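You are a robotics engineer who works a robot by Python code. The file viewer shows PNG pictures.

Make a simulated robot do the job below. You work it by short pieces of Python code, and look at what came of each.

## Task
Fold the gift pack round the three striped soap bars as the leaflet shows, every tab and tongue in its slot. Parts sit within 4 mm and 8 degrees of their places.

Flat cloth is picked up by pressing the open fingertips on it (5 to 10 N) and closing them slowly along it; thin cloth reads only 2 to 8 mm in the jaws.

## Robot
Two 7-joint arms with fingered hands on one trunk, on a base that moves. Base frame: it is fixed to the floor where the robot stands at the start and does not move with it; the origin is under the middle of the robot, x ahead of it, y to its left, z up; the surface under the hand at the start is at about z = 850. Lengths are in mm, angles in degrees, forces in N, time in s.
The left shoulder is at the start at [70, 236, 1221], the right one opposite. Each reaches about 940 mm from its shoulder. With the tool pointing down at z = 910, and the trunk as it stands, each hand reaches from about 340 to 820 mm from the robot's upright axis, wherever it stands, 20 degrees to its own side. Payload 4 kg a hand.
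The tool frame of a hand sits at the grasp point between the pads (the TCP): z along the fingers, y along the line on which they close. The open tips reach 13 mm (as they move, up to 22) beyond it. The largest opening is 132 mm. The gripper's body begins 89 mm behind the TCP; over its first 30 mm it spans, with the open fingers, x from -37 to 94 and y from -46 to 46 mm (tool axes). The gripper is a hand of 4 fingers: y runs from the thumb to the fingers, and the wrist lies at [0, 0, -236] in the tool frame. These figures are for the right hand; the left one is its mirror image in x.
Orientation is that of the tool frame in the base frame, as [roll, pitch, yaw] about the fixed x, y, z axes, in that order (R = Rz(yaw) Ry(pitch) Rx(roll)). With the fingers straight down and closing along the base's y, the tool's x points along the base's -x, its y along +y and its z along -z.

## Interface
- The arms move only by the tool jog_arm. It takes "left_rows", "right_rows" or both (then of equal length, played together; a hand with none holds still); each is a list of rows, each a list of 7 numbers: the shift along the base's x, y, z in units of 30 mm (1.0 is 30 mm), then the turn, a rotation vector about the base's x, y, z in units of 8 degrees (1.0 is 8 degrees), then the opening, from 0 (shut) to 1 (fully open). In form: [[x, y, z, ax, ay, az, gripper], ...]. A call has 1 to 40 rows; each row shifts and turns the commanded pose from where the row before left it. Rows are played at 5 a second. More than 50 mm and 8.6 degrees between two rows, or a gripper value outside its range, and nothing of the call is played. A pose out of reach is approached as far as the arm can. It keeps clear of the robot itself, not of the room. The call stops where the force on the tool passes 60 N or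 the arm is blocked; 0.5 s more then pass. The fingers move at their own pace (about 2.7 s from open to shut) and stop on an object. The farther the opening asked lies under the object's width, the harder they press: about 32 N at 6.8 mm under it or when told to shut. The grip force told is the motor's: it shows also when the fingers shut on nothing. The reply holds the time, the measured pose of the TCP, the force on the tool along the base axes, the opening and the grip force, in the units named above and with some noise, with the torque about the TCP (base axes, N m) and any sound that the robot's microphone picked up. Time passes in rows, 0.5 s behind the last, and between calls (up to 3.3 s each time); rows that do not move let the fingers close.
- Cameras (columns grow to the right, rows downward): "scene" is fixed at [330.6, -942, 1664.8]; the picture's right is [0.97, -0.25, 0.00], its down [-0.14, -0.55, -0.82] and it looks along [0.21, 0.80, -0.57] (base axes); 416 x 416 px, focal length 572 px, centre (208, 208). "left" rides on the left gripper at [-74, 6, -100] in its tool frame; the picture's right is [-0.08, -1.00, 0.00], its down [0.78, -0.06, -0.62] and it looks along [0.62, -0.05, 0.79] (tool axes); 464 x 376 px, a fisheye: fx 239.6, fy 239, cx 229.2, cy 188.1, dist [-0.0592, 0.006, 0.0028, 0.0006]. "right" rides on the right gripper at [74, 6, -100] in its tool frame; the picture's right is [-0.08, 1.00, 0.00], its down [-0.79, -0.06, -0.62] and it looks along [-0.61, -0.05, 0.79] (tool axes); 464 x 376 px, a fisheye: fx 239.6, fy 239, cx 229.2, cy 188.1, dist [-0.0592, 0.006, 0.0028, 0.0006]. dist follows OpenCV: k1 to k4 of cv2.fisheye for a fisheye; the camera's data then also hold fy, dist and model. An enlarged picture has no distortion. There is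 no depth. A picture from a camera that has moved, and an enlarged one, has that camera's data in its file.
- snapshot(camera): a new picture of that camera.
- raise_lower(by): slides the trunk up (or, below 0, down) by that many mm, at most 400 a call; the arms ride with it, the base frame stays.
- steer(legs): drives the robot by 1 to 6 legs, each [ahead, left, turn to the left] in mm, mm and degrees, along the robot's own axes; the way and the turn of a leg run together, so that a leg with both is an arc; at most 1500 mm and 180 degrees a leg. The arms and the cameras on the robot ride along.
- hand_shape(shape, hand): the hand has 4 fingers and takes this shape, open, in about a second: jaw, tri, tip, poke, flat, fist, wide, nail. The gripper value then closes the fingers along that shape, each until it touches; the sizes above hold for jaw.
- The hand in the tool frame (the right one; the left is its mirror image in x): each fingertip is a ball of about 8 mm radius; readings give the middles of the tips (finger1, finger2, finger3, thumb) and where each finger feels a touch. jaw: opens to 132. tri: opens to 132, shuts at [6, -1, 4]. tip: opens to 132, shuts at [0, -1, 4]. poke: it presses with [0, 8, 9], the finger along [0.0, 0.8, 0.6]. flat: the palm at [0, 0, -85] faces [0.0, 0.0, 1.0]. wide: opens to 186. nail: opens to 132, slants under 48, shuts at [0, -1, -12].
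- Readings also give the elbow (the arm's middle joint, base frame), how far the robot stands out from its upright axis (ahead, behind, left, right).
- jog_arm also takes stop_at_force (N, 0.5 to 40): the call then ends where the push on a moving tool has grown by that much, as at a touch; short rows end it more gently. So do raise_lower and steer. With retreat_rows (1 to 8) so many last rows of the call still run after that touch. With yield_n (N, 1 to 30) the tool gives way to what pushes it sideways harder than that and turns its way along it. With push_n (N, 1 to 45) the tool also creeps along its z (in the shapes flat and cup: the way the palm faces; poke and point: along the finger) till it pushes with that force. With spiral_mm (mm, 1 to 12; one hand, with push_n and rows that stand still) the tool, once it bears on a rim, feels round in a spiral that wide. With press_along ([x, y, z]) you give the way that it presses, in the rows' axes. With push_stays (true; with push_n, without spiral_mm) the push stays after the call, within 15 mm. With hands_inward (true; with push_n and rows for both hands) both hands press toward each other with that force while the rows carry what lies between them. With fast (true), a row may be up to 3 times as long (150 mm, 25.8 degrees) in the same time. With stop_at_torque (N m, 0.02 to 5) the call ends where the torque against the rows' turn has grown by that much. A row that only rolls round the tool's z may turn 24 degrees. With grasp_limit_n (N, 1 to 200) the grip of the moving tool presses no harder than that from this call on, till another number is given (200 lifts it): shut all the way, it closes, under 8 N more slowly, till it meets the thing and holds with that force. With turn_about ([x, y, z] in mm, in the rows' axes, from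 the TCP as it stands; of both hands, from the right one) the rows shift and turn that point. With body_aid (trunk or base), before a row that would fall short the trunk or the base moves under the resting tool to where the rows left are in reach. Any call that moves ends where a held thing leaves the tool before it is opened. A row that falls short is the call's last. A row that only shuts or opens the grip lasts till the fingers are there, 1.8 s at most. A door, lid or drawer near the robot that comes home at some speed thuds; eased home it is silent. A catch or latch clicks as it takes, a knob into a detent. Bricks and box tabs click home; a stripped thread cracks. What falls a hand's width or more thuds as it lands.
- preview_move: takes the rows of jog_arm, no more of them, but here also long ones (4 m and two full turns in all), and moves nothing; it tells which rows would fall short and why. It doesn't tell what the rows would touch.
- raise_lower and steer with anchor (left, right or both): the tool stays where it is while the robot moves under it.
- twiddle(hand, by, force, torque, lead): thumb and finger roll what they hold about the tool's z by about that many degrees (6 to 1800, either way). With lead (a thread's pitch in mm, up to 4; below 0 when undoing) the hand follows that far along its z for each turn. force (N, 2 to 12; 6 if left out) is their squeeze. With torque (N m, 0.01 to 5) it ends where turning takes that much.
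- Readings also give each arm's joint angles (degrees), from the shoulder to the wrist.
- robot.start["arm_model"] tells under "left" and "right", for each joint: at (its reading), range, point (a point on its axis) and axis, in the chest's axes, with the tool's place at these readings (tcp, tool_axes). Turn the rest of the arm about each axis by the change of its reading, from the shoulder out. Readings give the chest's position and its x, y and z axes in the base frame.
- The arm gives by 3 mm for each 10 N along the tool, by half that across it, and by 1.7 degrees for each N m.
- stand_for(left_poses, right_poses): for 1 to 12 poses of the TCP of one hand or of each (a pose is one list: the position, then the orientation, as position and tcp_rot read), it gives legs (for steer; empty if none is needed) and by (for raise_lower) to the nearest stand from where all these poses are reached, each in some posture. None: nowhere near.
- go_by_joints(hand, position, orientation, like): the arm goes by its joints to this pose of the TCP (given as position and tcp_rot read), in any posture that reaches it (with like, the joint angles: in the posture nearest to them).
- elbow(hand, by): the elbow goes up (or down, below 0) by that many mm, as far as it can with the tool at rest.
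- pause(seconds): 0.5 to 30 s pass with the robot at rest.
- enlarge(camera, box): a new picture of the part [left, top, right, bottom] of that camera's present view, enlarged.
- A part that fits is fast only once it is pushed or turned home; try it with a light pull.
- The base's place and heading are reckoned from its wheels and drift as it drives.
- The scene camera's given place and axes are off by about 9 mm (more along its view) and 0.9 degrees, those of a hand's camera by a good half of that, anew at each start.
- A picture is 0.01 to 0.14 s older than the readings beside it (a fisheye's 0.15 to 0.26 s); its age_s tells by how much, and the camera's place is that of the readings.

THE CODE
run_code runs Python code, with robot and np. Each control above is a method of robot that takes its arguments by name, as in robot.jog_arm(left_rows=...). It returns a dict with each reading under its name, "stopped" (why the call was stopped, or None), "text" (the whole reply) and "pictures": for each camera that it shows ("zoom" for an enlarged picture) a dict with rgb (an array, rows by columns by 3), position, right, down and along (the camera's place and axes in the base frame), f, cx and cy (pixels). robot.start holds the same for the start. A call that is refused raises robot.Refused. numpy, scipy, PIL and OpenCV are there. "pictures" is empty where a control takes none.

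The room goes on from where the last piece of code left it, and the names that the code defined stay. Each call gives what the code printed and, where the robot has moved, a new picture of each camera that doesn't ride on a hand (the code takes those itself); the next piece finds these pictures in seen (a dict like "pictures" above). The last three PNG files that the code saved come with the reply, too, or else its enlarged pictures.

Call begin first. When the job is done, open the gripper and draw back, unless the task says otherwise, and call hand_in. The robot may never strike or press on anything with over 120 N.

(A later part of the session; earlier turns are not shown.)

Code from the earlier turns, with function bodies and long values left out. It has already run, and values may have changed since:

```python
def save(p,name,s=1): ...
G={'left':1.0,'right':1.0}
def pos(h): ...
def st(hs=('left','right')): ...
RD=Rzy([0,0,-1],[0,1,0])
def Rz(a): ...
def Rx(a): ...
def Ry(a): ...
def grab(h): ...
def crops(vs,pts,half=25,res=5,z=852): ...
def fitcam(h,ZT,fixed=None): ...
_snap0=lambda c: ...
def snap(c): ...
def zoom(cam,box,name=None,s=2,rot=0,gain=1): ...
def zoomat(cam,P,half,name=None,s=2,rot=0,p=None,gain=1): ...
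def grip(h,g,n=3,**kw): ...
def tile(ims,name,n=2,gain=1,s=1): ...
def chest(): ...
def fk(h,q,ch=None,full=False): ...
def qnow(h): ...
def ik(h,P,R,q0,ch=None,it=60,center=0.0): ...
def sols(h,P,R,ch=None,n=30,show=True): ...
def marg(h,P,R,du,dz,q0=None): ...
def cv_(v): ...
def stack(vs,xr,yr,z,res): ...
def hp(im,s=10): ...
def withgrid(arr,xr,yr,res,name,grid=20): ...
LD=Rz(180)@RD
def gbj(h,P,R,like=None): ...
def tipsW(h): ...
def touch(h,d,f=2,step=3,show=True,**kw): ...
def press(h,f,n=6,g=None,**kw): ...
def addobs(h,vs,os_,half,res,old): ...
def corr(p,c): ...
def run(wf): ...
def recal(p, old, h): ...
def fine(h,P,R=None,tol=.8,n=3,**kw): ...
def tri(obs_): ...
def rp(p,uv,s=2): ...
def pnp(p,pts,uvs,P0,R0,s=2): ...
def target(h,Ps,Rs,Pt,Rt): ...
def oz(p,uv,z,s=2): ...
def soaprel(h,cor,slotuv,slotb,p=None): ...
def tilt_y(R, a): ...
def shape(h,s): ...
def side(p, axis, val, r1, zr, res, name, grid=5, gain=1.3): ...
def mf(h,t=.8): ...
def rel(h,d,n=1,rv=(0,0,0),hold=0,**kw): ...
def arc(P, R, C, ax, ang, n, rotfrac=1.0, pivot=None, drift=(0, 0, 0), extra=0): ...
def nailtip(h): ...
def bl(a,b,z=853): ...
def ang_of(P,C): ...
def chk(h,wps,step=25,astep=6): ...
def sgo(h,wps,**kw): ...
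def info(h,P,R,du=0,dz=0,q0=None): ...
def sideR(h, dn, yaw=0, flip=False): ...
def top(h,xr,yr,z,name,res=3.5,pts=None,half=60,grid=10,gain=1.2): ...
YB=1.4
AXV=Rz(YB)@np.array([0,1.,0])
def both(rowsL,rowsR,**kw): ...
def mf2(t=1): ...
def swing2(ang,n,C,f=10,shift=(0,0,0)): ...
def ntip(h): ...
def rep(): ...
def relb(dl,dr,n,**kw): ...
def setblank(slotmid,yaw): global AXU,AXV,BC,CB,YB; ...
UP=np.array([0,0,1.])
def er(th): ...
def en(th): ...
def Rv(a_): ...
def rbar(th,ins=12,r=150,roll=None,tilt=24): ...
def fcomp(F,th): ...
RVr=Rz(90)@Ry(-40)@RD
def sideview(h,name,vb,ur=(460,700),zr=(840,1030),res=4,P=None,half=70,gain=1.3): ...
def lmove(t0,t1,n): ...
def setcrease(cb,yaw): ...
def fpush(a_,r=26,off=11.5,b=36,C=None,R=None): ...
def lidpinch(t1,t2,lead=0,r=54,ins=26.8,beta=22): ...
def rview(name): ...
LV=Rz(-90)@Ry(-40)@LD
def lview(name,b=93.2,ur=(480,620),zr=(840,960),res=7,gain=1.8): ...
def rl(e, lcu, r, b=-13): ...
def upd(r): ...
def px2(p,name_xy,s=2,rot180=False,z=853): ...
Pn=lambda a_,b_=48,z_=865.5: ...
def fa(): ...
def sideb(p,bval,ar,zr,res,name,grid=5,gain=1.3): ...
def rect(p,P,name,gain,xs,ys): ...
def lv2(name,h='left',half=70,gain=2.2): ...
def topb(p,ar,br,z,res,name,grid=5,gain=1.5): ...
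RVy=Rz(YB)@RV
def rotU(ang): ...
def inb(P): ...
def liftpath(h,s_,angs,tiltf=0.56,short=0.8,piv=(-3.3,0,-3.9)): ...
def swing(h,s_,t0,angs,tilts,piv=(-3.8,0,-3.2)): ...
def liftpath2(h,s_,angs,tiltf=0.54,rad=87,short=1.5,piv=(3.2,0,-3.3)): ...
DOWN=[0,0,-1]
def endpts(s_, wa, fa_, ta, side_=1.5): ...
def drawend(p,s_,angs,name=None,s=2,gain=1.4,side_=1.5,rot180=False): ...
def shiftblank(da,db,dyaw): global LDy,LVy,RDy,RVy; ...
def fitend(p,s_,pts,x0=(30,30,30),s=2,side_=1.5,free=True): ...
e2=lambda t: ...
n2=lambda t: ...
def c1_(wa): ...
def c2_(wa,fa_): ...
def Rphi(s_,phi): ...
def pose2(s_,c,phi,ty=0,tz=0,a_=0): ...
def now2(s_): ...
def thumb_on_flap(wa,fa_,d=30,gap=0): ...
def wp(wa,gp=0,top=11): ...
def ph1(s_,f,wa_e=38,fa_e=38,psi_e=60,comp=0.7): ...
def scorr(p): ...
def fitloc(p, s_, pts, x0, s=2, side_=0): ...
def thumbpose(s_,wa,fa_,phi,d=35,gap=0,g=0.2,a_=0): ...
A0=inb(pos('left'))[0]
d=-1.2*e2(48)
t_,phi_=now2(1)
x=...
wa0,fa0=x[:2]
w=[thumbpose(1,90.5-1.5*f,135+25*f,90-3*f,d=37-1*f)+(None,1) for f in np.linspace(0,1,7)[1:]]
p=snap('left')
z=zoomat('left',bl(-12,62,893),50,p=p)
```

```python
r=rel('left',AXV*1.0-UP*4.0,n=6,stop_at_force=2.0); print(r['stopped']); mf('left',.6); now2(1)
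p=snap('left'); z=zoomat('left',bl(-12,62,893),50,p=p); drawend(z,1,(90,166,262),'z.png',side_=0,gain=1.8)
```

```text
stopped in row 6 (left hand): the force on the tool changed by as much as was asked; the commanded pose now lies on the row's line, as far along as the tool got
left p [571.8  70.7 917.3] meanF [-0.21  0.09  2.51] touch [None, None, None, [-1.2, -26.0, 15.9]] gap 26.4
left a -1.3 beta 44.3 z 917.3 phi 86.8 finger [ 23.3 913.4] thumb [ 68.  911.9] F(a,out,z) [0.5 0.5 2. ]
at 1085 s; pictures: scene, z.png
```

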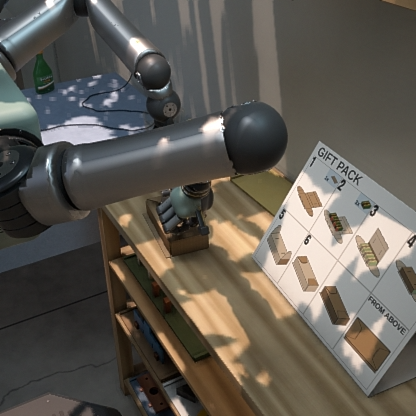

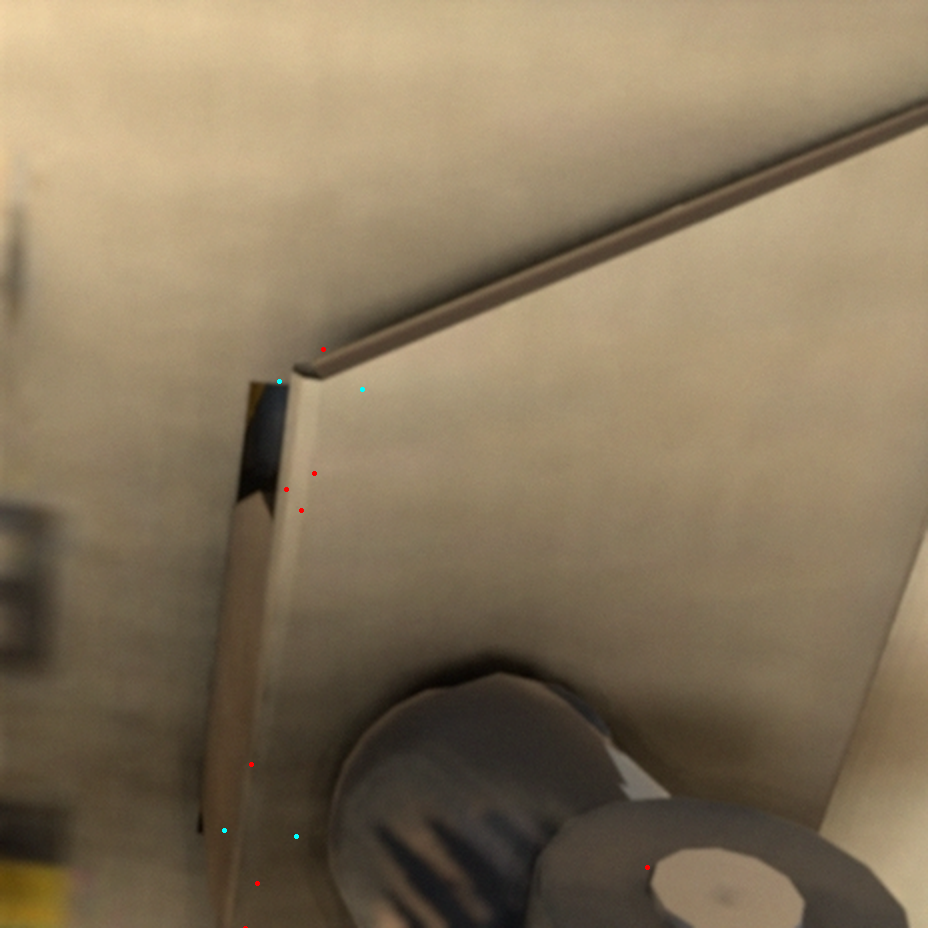

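```python
r=rel('left',-UP*3.5,n=5,stop_at_force=3.5); print(r['stopped']); mf('left',.6); now2(1)
p=snap('left'); z=zoomat('left',bl(-12,62,893),50,p=p); drawend(z,1,(90,170,262),'z.png',side_=0,gain=1.8)
```

```text
stopped in row 4 (left hand): the force on the tool changed by as much as was asked; the commanded pose now lies on the row's line, as far along as the tool got
left p [572.   72.3 917.2] meanF [-0.62  1.07  2.68] touch [None, None, None, [-0.6, -25.3, 15.7]] gap 26.3
left a -1.2 beta 45.9 z 917.2 phi 86.8 finger [ 25.  913.3] thumb [ 68.9 912. ] F(a,out,z) [-0.8  0.8  3.1]
at 1087 s; pictures: scene, z.png
```

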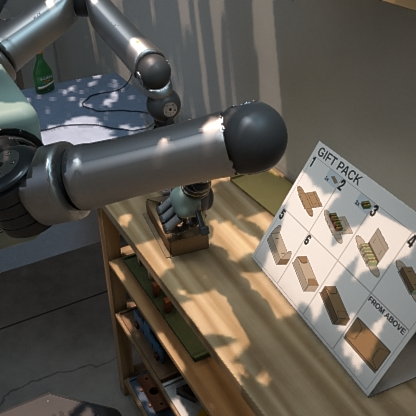

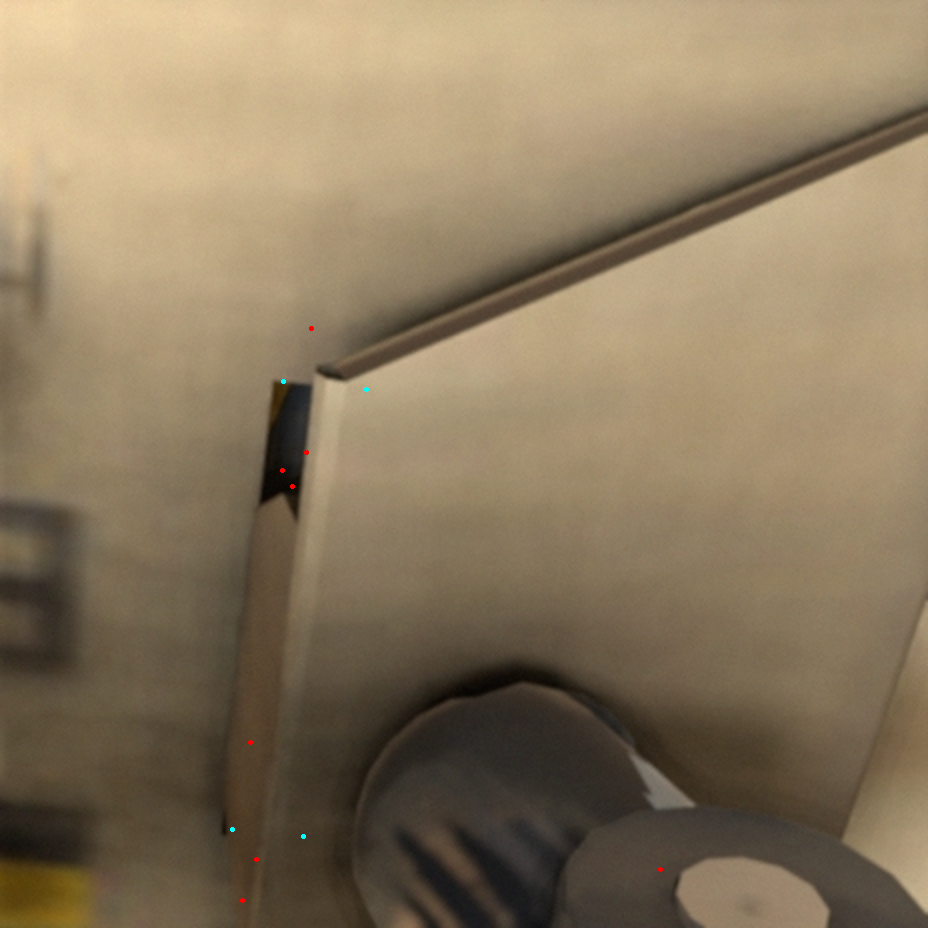

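```python
r=rel('left',AXV*6.0-UP*1.8,n=8,hold=1); mf('left',.6); now2(1)
p=snap('left'); z=zoomat('left',bl(-12,66,893),55,p=p); drawend(z,1,(90,164,260),'z.png',side_=0,gain=1.8)
```

```text
left p [573.2  76.1 916.3] meanF [-0.08 -0.57  3.39] touch [None, None, None, [-1.3, -26.6, 14.7]] gap 26.8
left a -0.4 beta 49.8 z 916.3 phi 86.8 finger [ 28.9 912.4] thumb [ 72.8 912.5] F(a,out,z) [ 0.3 -0.5  3.4]
at 1089 s; pictures: scene, z.png
```

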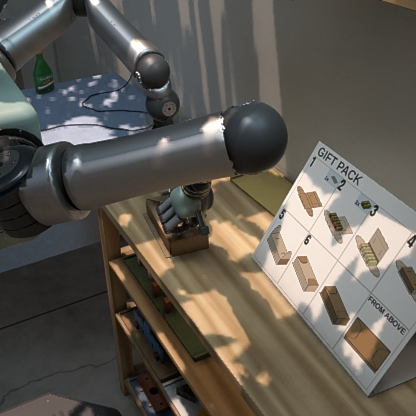

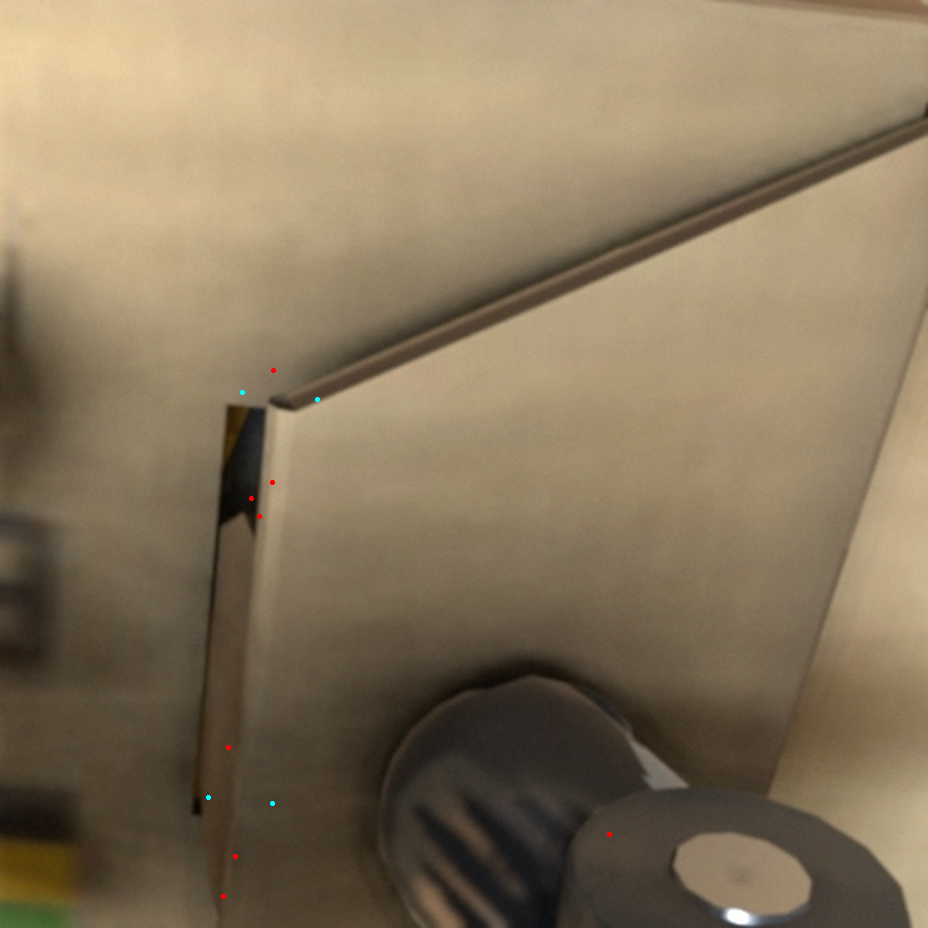

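```python
r=rel('left',AXV*2.0-UP*0.6,n=3,hold=1); mf('left',.5); now2(1)
p=snap('left'); z=zoomat('left',bl(-12,66,893),55,p=p); drawend(z,1,(90,164,260),'z1.png',side_=0,gain=1.8)
r=rel('left',AXV*2.0-UP*3.0,n=5,hold=1); mf('left',.6); now2(1)
p=snap('left'); z=zoomat('left',bl(-12,66,893),55,p=p); drawend(z,1,(90,170,260),'z.png',side_=0,gain=1.8)
```

```text
left p [574.9  78.7 916.3] meanF [-0.64 -0.53  3.41] touch [None, None, None, [-0.8, -24.8, 14.7]] gap 26.2
left a 0.9 beta 52.6 z 916.3 phi 86.8 finger [ 31.6 912.4] thumb [ 74.9 910.7] F(a,out,z) [0.3 0.3 2.8]
left p [572.9  80.6 912.6] meanF [-0.3  -0.46  4.08] touch [None, None, None, [-0.3, -24.4, 14.0]] gap 26.4
left a -1.3 beta 54.2 z 912.6 phi 86.8 finger [ 33.3 908.7] thumb [ 77.3 908.8] F(a,out,z) [1.5 0.1 4.3]
at 1093 s; pictures: scene, z1.png, z.png
```

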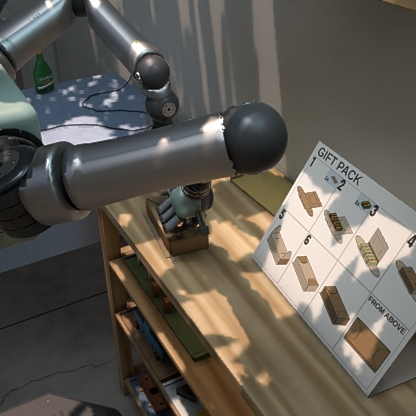

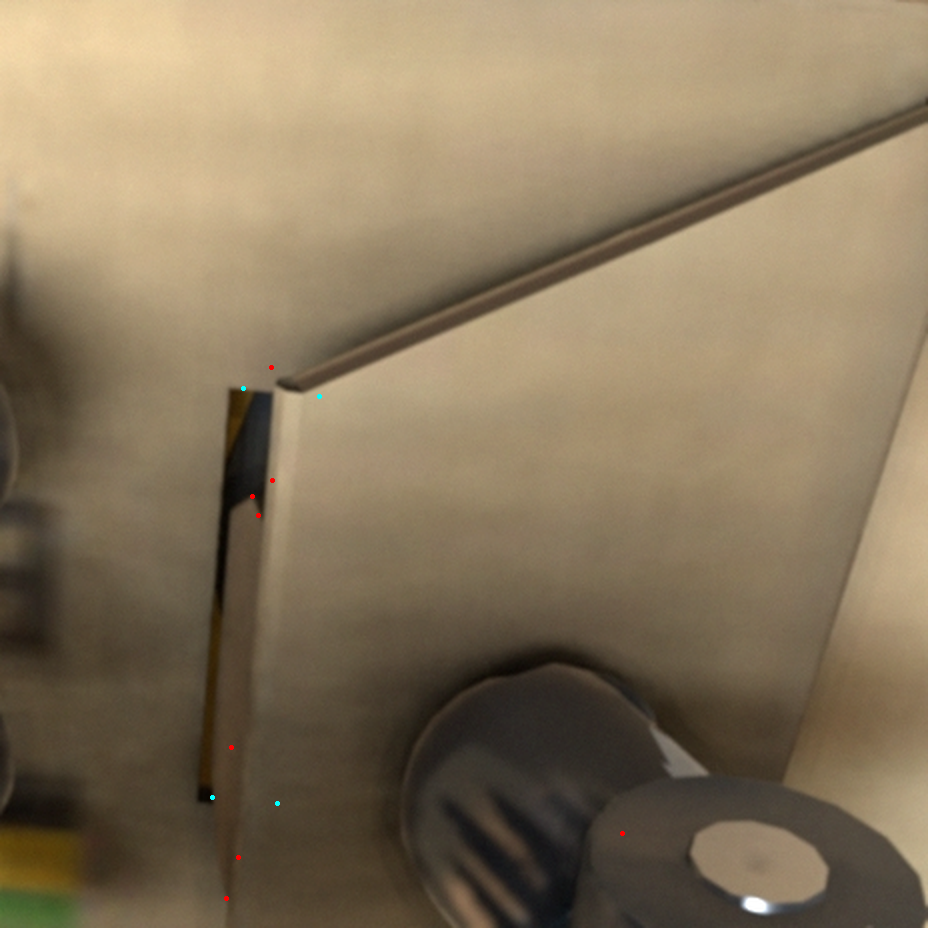

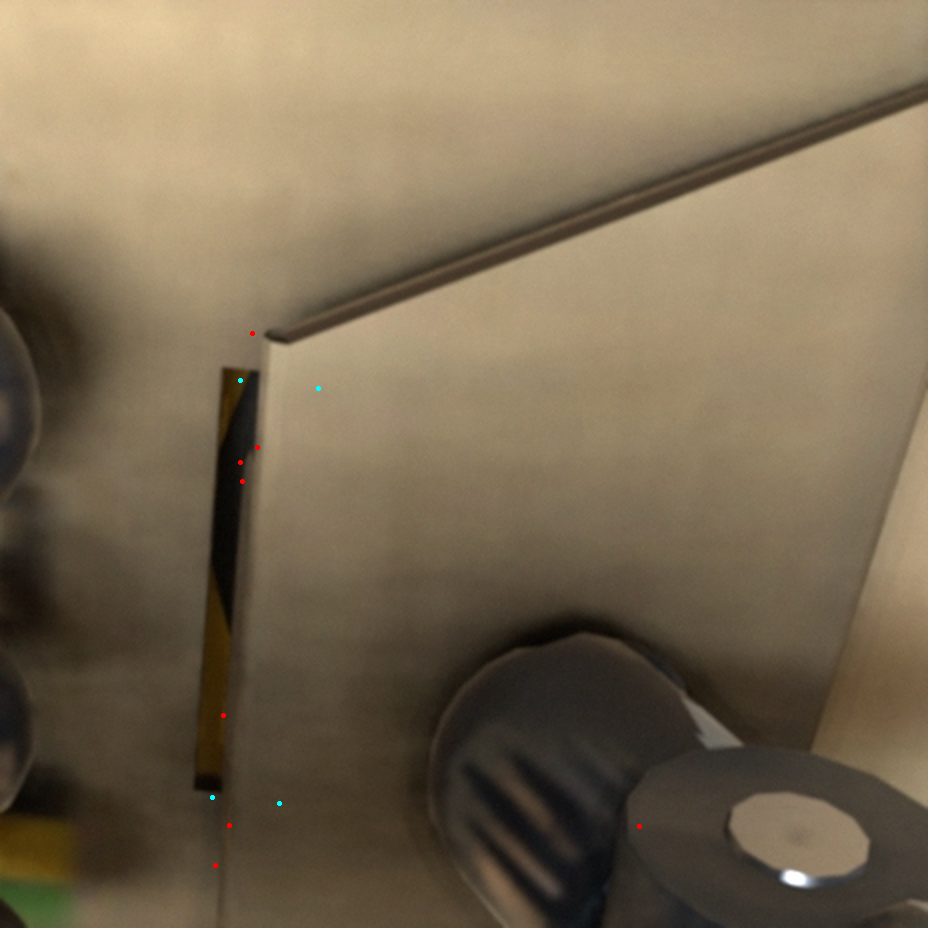

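```python
r=rel('left',-AXV*15.0-UP*0.5,n=10,hold=1); mf('left',.5); now2(1)
r=rel('left',-UP*2,n=3,stop_at_force=5); st(('left',))
r=press('left',8,n=8,push_stays=True,press_along=DOWN); mf('left',.5); now2(1)
p=snap('left'); z=zoomat('left',bl(-12,66,893),55,p=p); drawend(z,1,(90,180,270),'z.png',side_=0,gain=1.8); save(p,'l.png',2)
```

```text
SOUND: heard: click
left p [571.9  67.4 911.1] meanF [0.27 1.48 4.5 ] touch [None, None, None, [-1.6, -24.5, 13.8]] gap 25.3
left a -0.7 beta 41.0 z 911.1 phi 86.9 finger [ 20.  907.1] thumb [ 61.7 906.8] F(a,out,z) [-0.2  1.4  5.6]
left p [571.4  66.3 911.4] z [-0.01 -0.05 -1.  ] y [-0.12 -0.99  0.05] F [1.  0.3 5.3] gap 25.7 gf 0.1 jaw
  t 1096.8 stopped None {'left_touch': [None, None, None, [-1.6, -24.4, 14.2]], 'right_still pressing with': 9, 'right_touch': [None, None, None, [5.3, 3.1, 13.4]], "left joints allow a turn about the tool's z of": [260.0, -90.0]}
left p [571.4  66.7 909.8] z [-0.   -0.05 -1.  ] y [-0.12 -0.99  0.05] F [-0.6 -0.7  8.2] gap 26.2 gf 0.2 jaw
  t 1098.7 stopped None {'left_mean force': [-0.15, -0.2, 7.41], 'left_still pressing with': 8, 'left_touch': [None, None, None, [-1.0, -25.2, 13.9]], 'right_mean force': [0.23, 0.07, 8.79], 'right_still pressing with': 9, 'right_touch': [None, None, None, [6.5, 2.9, 13.7]], "left joints allow a turn about the tool's z of": [260.0, -90.0]}
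left p [571.4  66.7 909.9] meanF [-0.57 -0.54  7.35] touch [None, None, None, [-0.7, -25.5, 14.7]] gap 26.1
left a -1.2 beta 40.2 z 909.9 phi 87.0 finger [ 19.3 905.9] thumb [ 62.3 903.5] F(a,out,z) [-1.4 -0.9  7.8]
at 1099 s; pictures: scene, z.png, l.png
```

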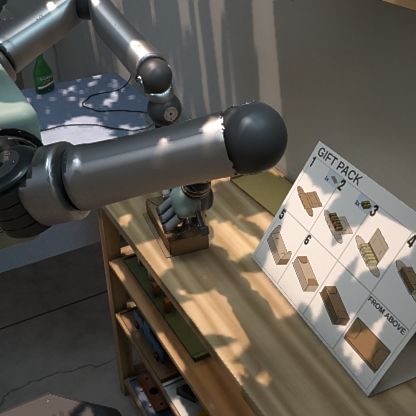

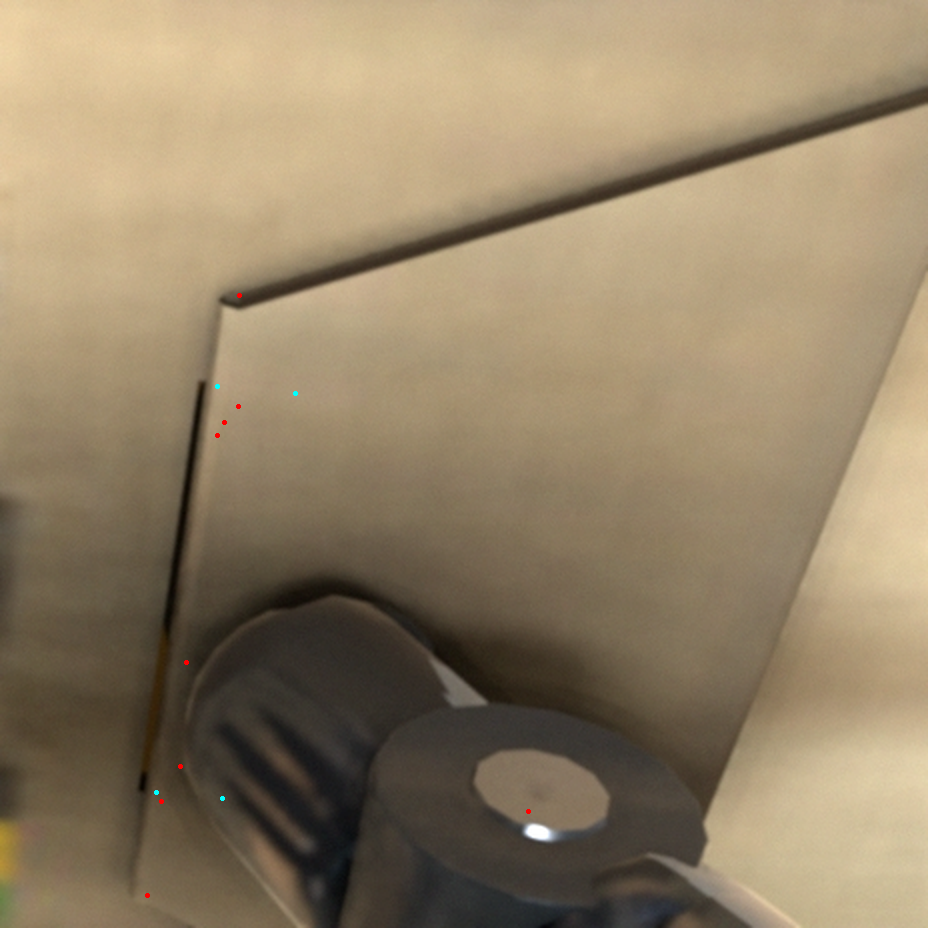

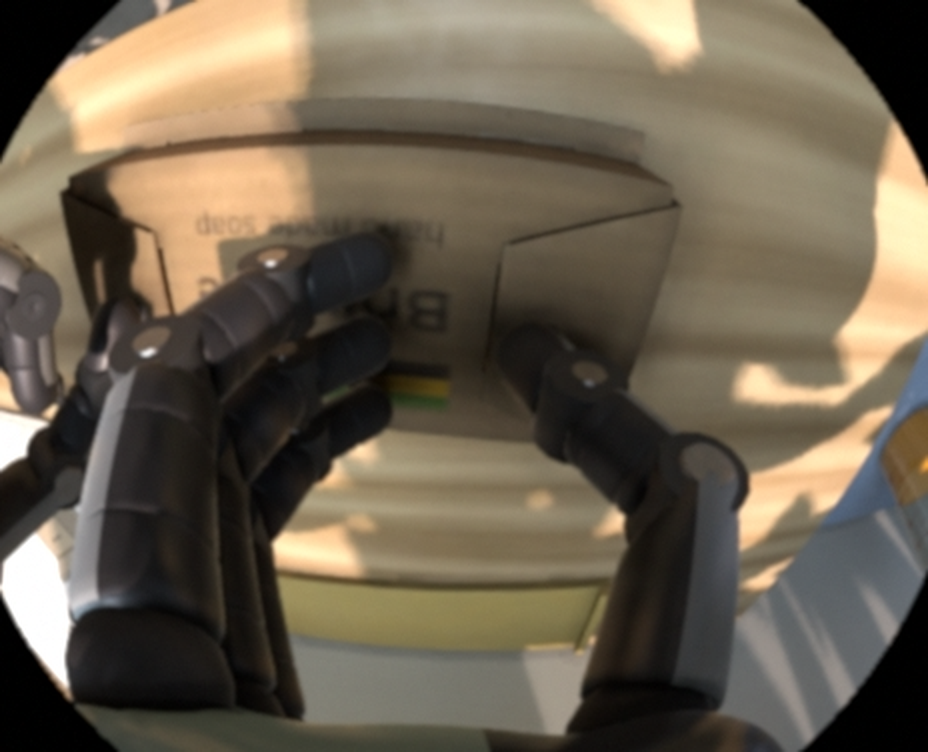

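```python
for i in range(2): rel('left',[0,0,4],n=2); mf('left',.5)
rel('left',[0,15,50],n=4)
rel('right',[0,0,8],n=3); rel('right',[0,-15,50],n=4)
shape('right','jaw'); G['right']=1.0; G['left']=1.0
sgo('left',[(bl(0,170,985),Rz(YB-45)@LD,1.0),(bl(-10,150,945),Rz(YB+12)@LV,1.0)],astep=8,grasp_limit_n=200)
sgo('right',[(bl(-10,-150,945),Rz(YB-12)@RVr,1.0)],astep=8,grasp_limit_n=200)
r=upd(robot.pause(seconds=10))
pl=snap('left'); pr=snap('right')
zl=zoomat('left',bl(-5,60,875),75,'zl.png',p=pl,rot=180,gain=1.6); zr=zoomat('right',bl(-5,-60,875),75,'zr.png',p=pr,rot=180,gain=1.6)
```

```text
left p [570.8  65.  911.4] meanF [-0.09 -0.66  2.56] touch [None, None, None, [0.1, -26.5, 14.3]] gap 26.6
left p [572.   65.2 914.1] meanF [-0.39  0.22  0.21] touch None gap 26.1
left p [574.6 177.9 945.7] z [ 0.07 -0.64 -0.77] y [-0.99 -0.1  -0.01] F [ 0.2 -0.1  0.6] gap 131.5 gf 0.0 jaw
  t 1111.1 stopped None {"left joints allow a turn about the tool's z of": [140.0, -200.0]}
right p [ 539.  -121.1  944.5] z [ 0.2   0.61 -0.77] y [-0.95  0.31  0.  ] F [-0.7  0.1  0.3] gap 131.7 gf 0.0 jaw
  t 1112.7 stopped None {"right joints allow a turn about the tool's z of": [180.0, -160.0]}
at 1123 s; pictures: scene, zl.png, zr.png
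```

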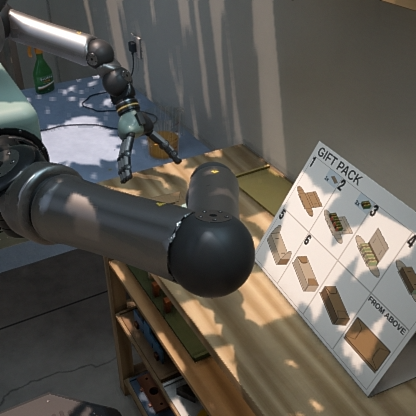

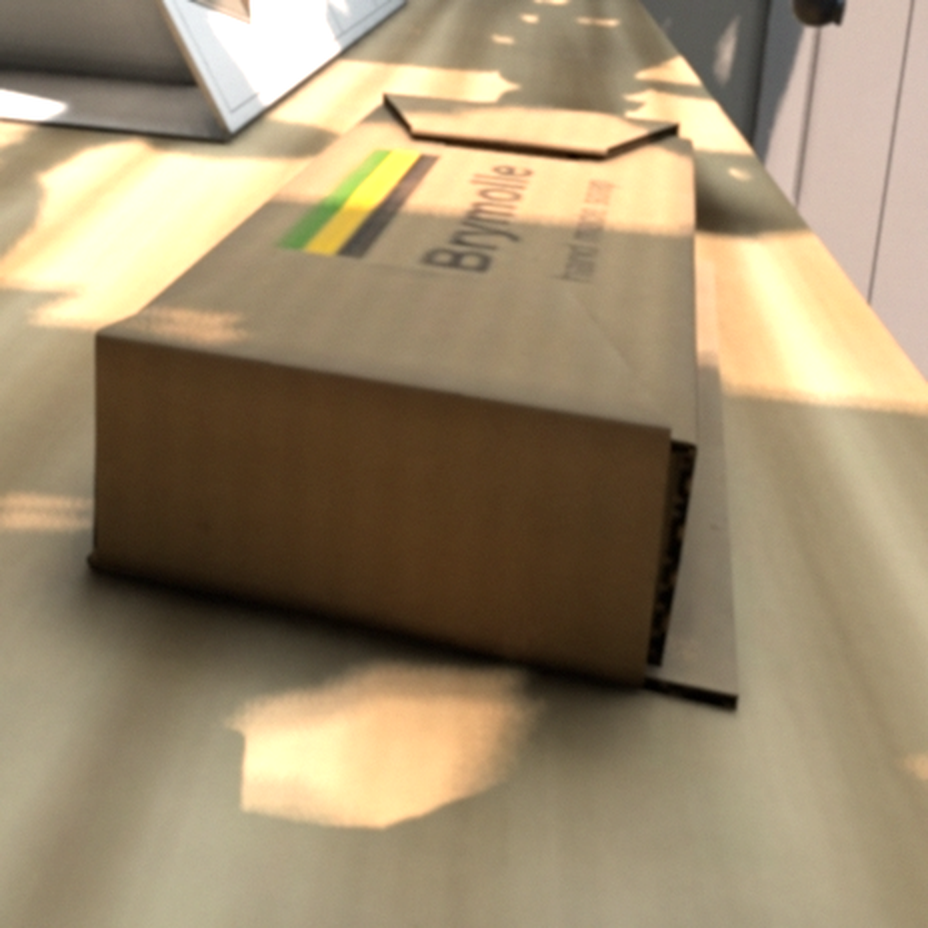

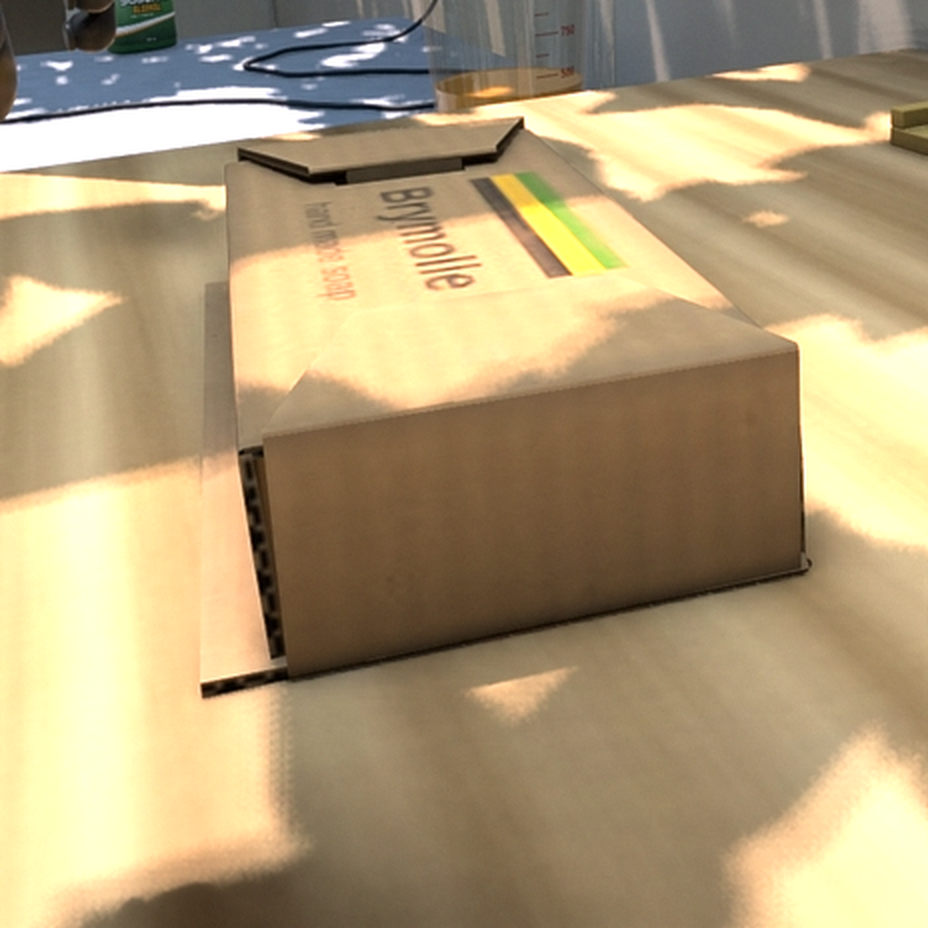

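```python
z1=zoomat('right',bl(0,53,892),24,p=pr); z2=zoomat('left',bl(0,-53,892),24,p=pl)
tile([sideb([pr,z1],52.3,(-50,50),(882,904),10,None,5,1.6),sideb([pl,z2],-52.3,(-50,50),(882,904),10,None,5,1.6)],'ls.png',n=1)
sgo('left',[(bl(0,200,1040),Rz(YB)@Rz(-90)@Ry(-20)@LD,1.0)])
sgo('right',[(bl(0,-150,1040),Rz(YB)@Rz(90)@Ry(-20)@RD,1.0),(bl(0,-60,1040),RVy,1.0)])
upd(robot.pause(seconds=.6)); p=snap('right'); zz=[zoomat('right',bl(0,b_,890),50,p=p) for b_ in (-60,50)]
I=topb([p]+zz,(-70,60),(-110,110),892,4.2,None,10,1.3); I.rotate(90,expand=True).save('o.png')
sgo('right',[(bl(-10,-200,1060),Rz(YB)@Rz(90)@Ry(-15)@RD,1.0)])
zoom('scene',[245,130,416,400],'s.png',2)
```

```text
left p [ 591.2  224.8 1039.4] z [-0.04 -0.34 -0.94] y [-0.99  0.12  0.01] F [-0.7 -0.4 -0.1] gap 131.5 gf 0.0 jaw
  t 1124.9 stopped None {"left joints allow a turn about the tool's z of": [140.0, -210.0]}
right p [ 564.7  -28.9 1038.9] z [-0.  0. -1.] y [-0.99  0.12  0.  ] F [ 0.  -1.  -0.8] gap 131.7 gf 0.1 jaw
  t 1127.7 stopped None {"right joints allow a turn about the tool's z of": [160.0, -200.0]}
right p [ 531.6 -174.  1060.6] z [ 0.03  0.26 -0.96] y [-0.99  0.12 -0.  ] F [ 0.3 -0.2  1. ] gap 131.7 gf 0.0 jaw
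  t 1130.1 stopped None {"right joints allow a turn about the tool's z of": [170.0, -170.0]}
at 1130 s; pictures: scene, ls.png, o.png, s.png
```

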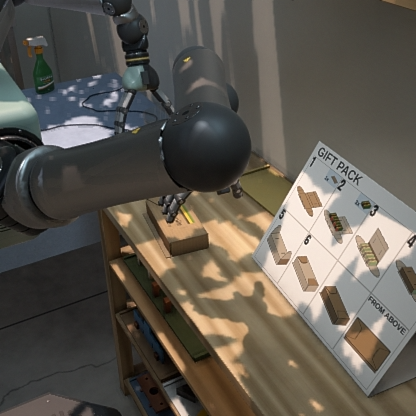

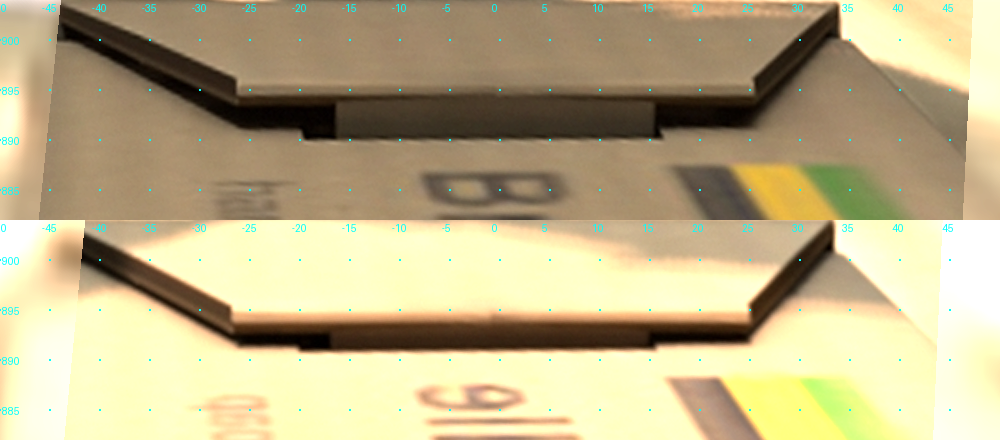

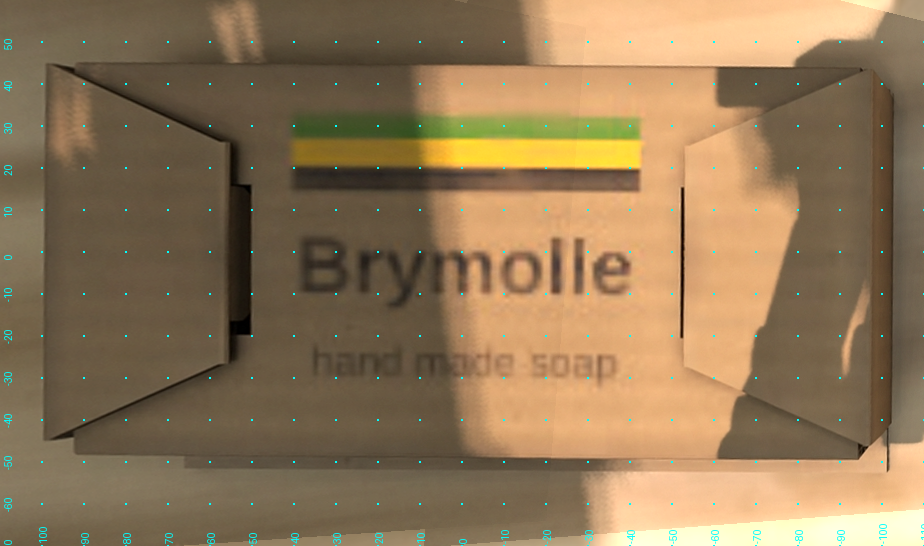

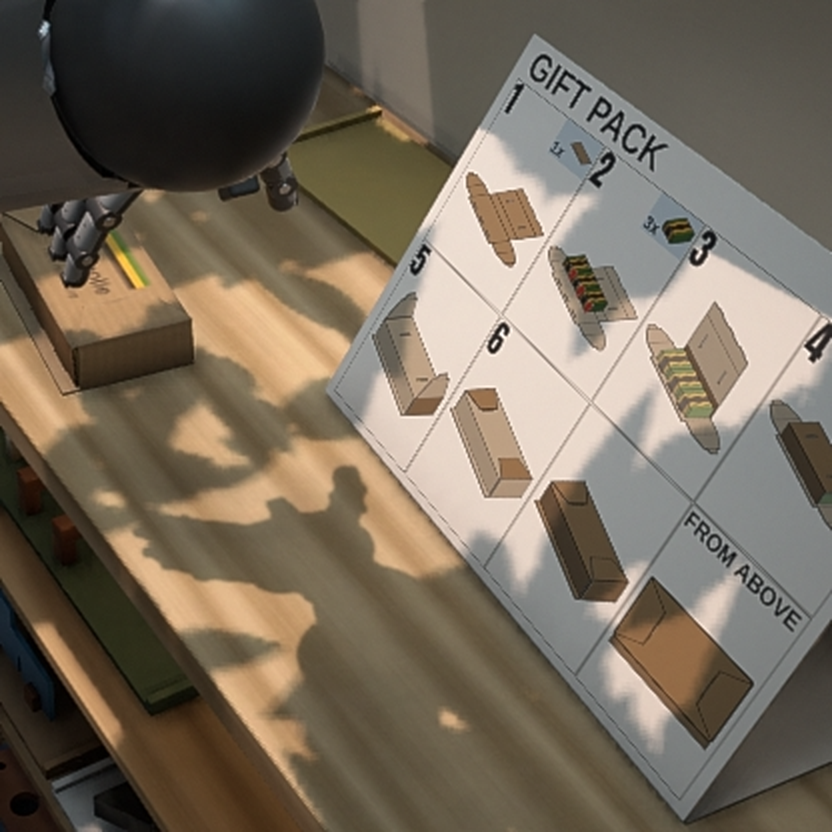

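```python
sgo('right',[(bl(0,-120,945),Rz(YB)@RVr,1.0)])
ims=[]
for t_ in (1,30):
    upd(robot.pause(seconds=t_)); pr=snap('right'); z1=zoomat('right',bl(0,53,892),24,p=pr)
    ims.append(sideb([pr,z1],52.3,(-50,50),(882,904),10,None,5,1.6))
tile(ims,'ls.png',n=1)
```

```text
right p [556.9 -92.4 943.9] z [ 0.07  0.63 -0.77] y [-0.99  0.12  0.  ] F [ 0.2 -0.1 -0.6] gap 131.7 gf 0.1 jaw
  t 1131.6 stopped None {"right joints allow a turn about the tool's z of": [180.0, -160.0]}
at 1163 s; pictures: scene, ls.png
```

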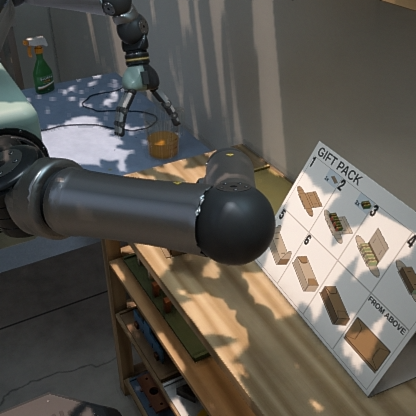

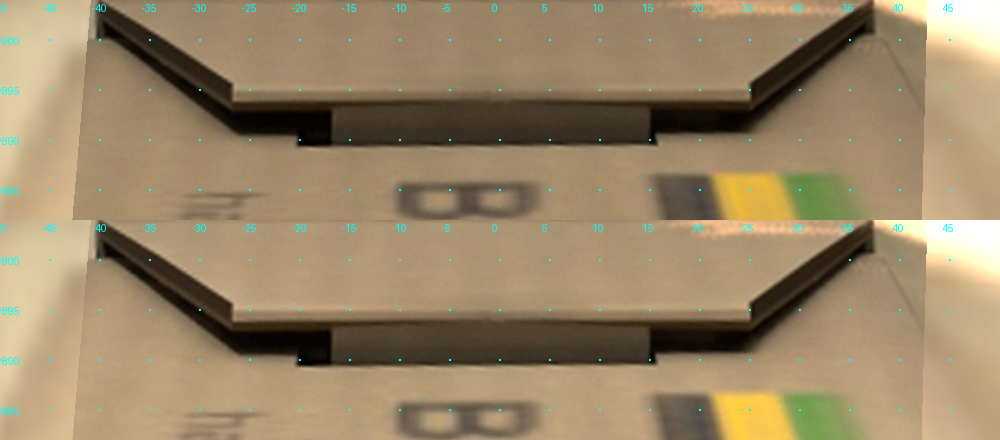

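```python
sgo('right',[(bl(0,-160,1010),Rz(YB)@RVr,1.0),(np.array([530,-260,1060.]),Rz(YB)@RVr,1.0)])
sgo('left',[(np.array([570,300,1070.]),Rz(YB)@Rz(-90)@Ry(-25)@LD,1.0)])
r=upd(robot.pause(seconds=2)); st()
pl=snap('left'); pr=snap('right'); save(pl,'l.png',2); save(pr,'r.png',2)
```

```text
right p [ 528.8 -261.5 1059.8] z [ 0.07  0.64 -0.77] y [-0.99  0.11 -0.  ] F [ 0.3 -0.3  0.2] gap 131.7 gf 0.0 jaw
  t 1165.2 stopped None {"right joints allow a turn about the tool's z of": [200.0, -140.0]}
left p [ 569.8  300.4 1069. ] z [-0.05 -0.42 -0.91] y [-0.99  0.11 -0.  ] F [-0.  -0.4  0.1] gap 131.5 gf 0.1 jaw
  t 1166.6 stopped None {"left joints allow a turn about the tool's z of": [120.0, -220.0]}
left p [ 569.5  300.4 1069. ] z [-0.05 -0.42 -0.91] y [-0.99  0.11 -0.  ] F [-1.  -0.3 -0.2] gap 131.5 gf 0.0 jaw
right p [ 528.8 -261.4 1059.3] z [ 0.07  0.64 -0.77] y [-0.99  0.11 -0.  ] F [0.1 0.2 0.4] gap 131.7 gf 0.1 jaw
  t 1168.6 stopped None {'left_mean force': [-0.09, -0.2, -0.01], 'right_mean force': [-0.1, 0.07, 0.16]}
at 1169 s; pictures: scene, l.png, r.png
```

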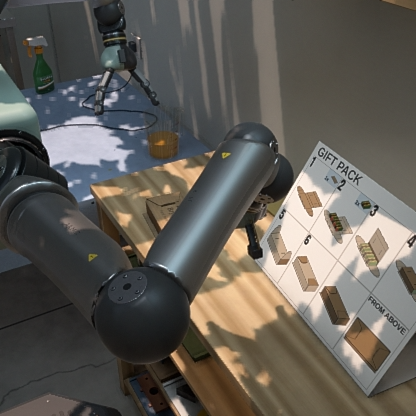

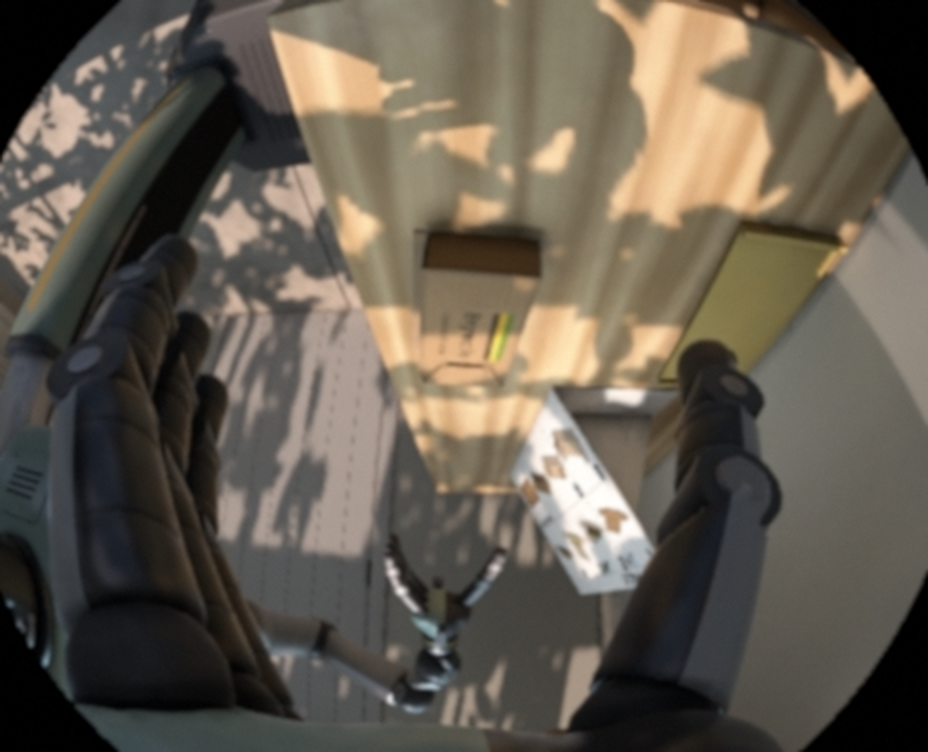

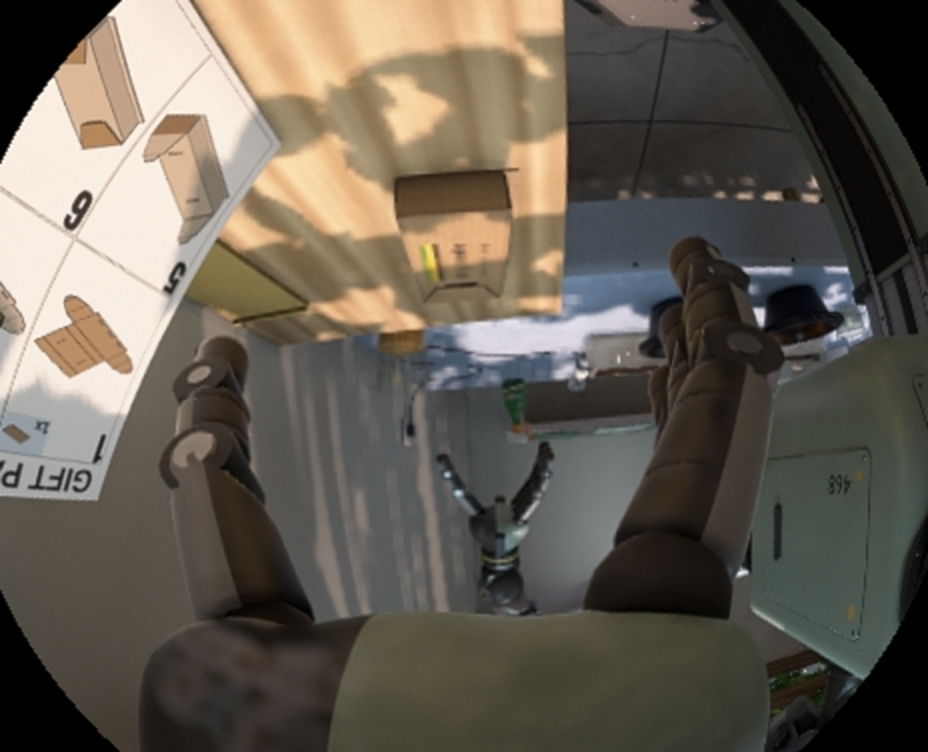

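Request:
hand_in()

```text
Handed in.
```

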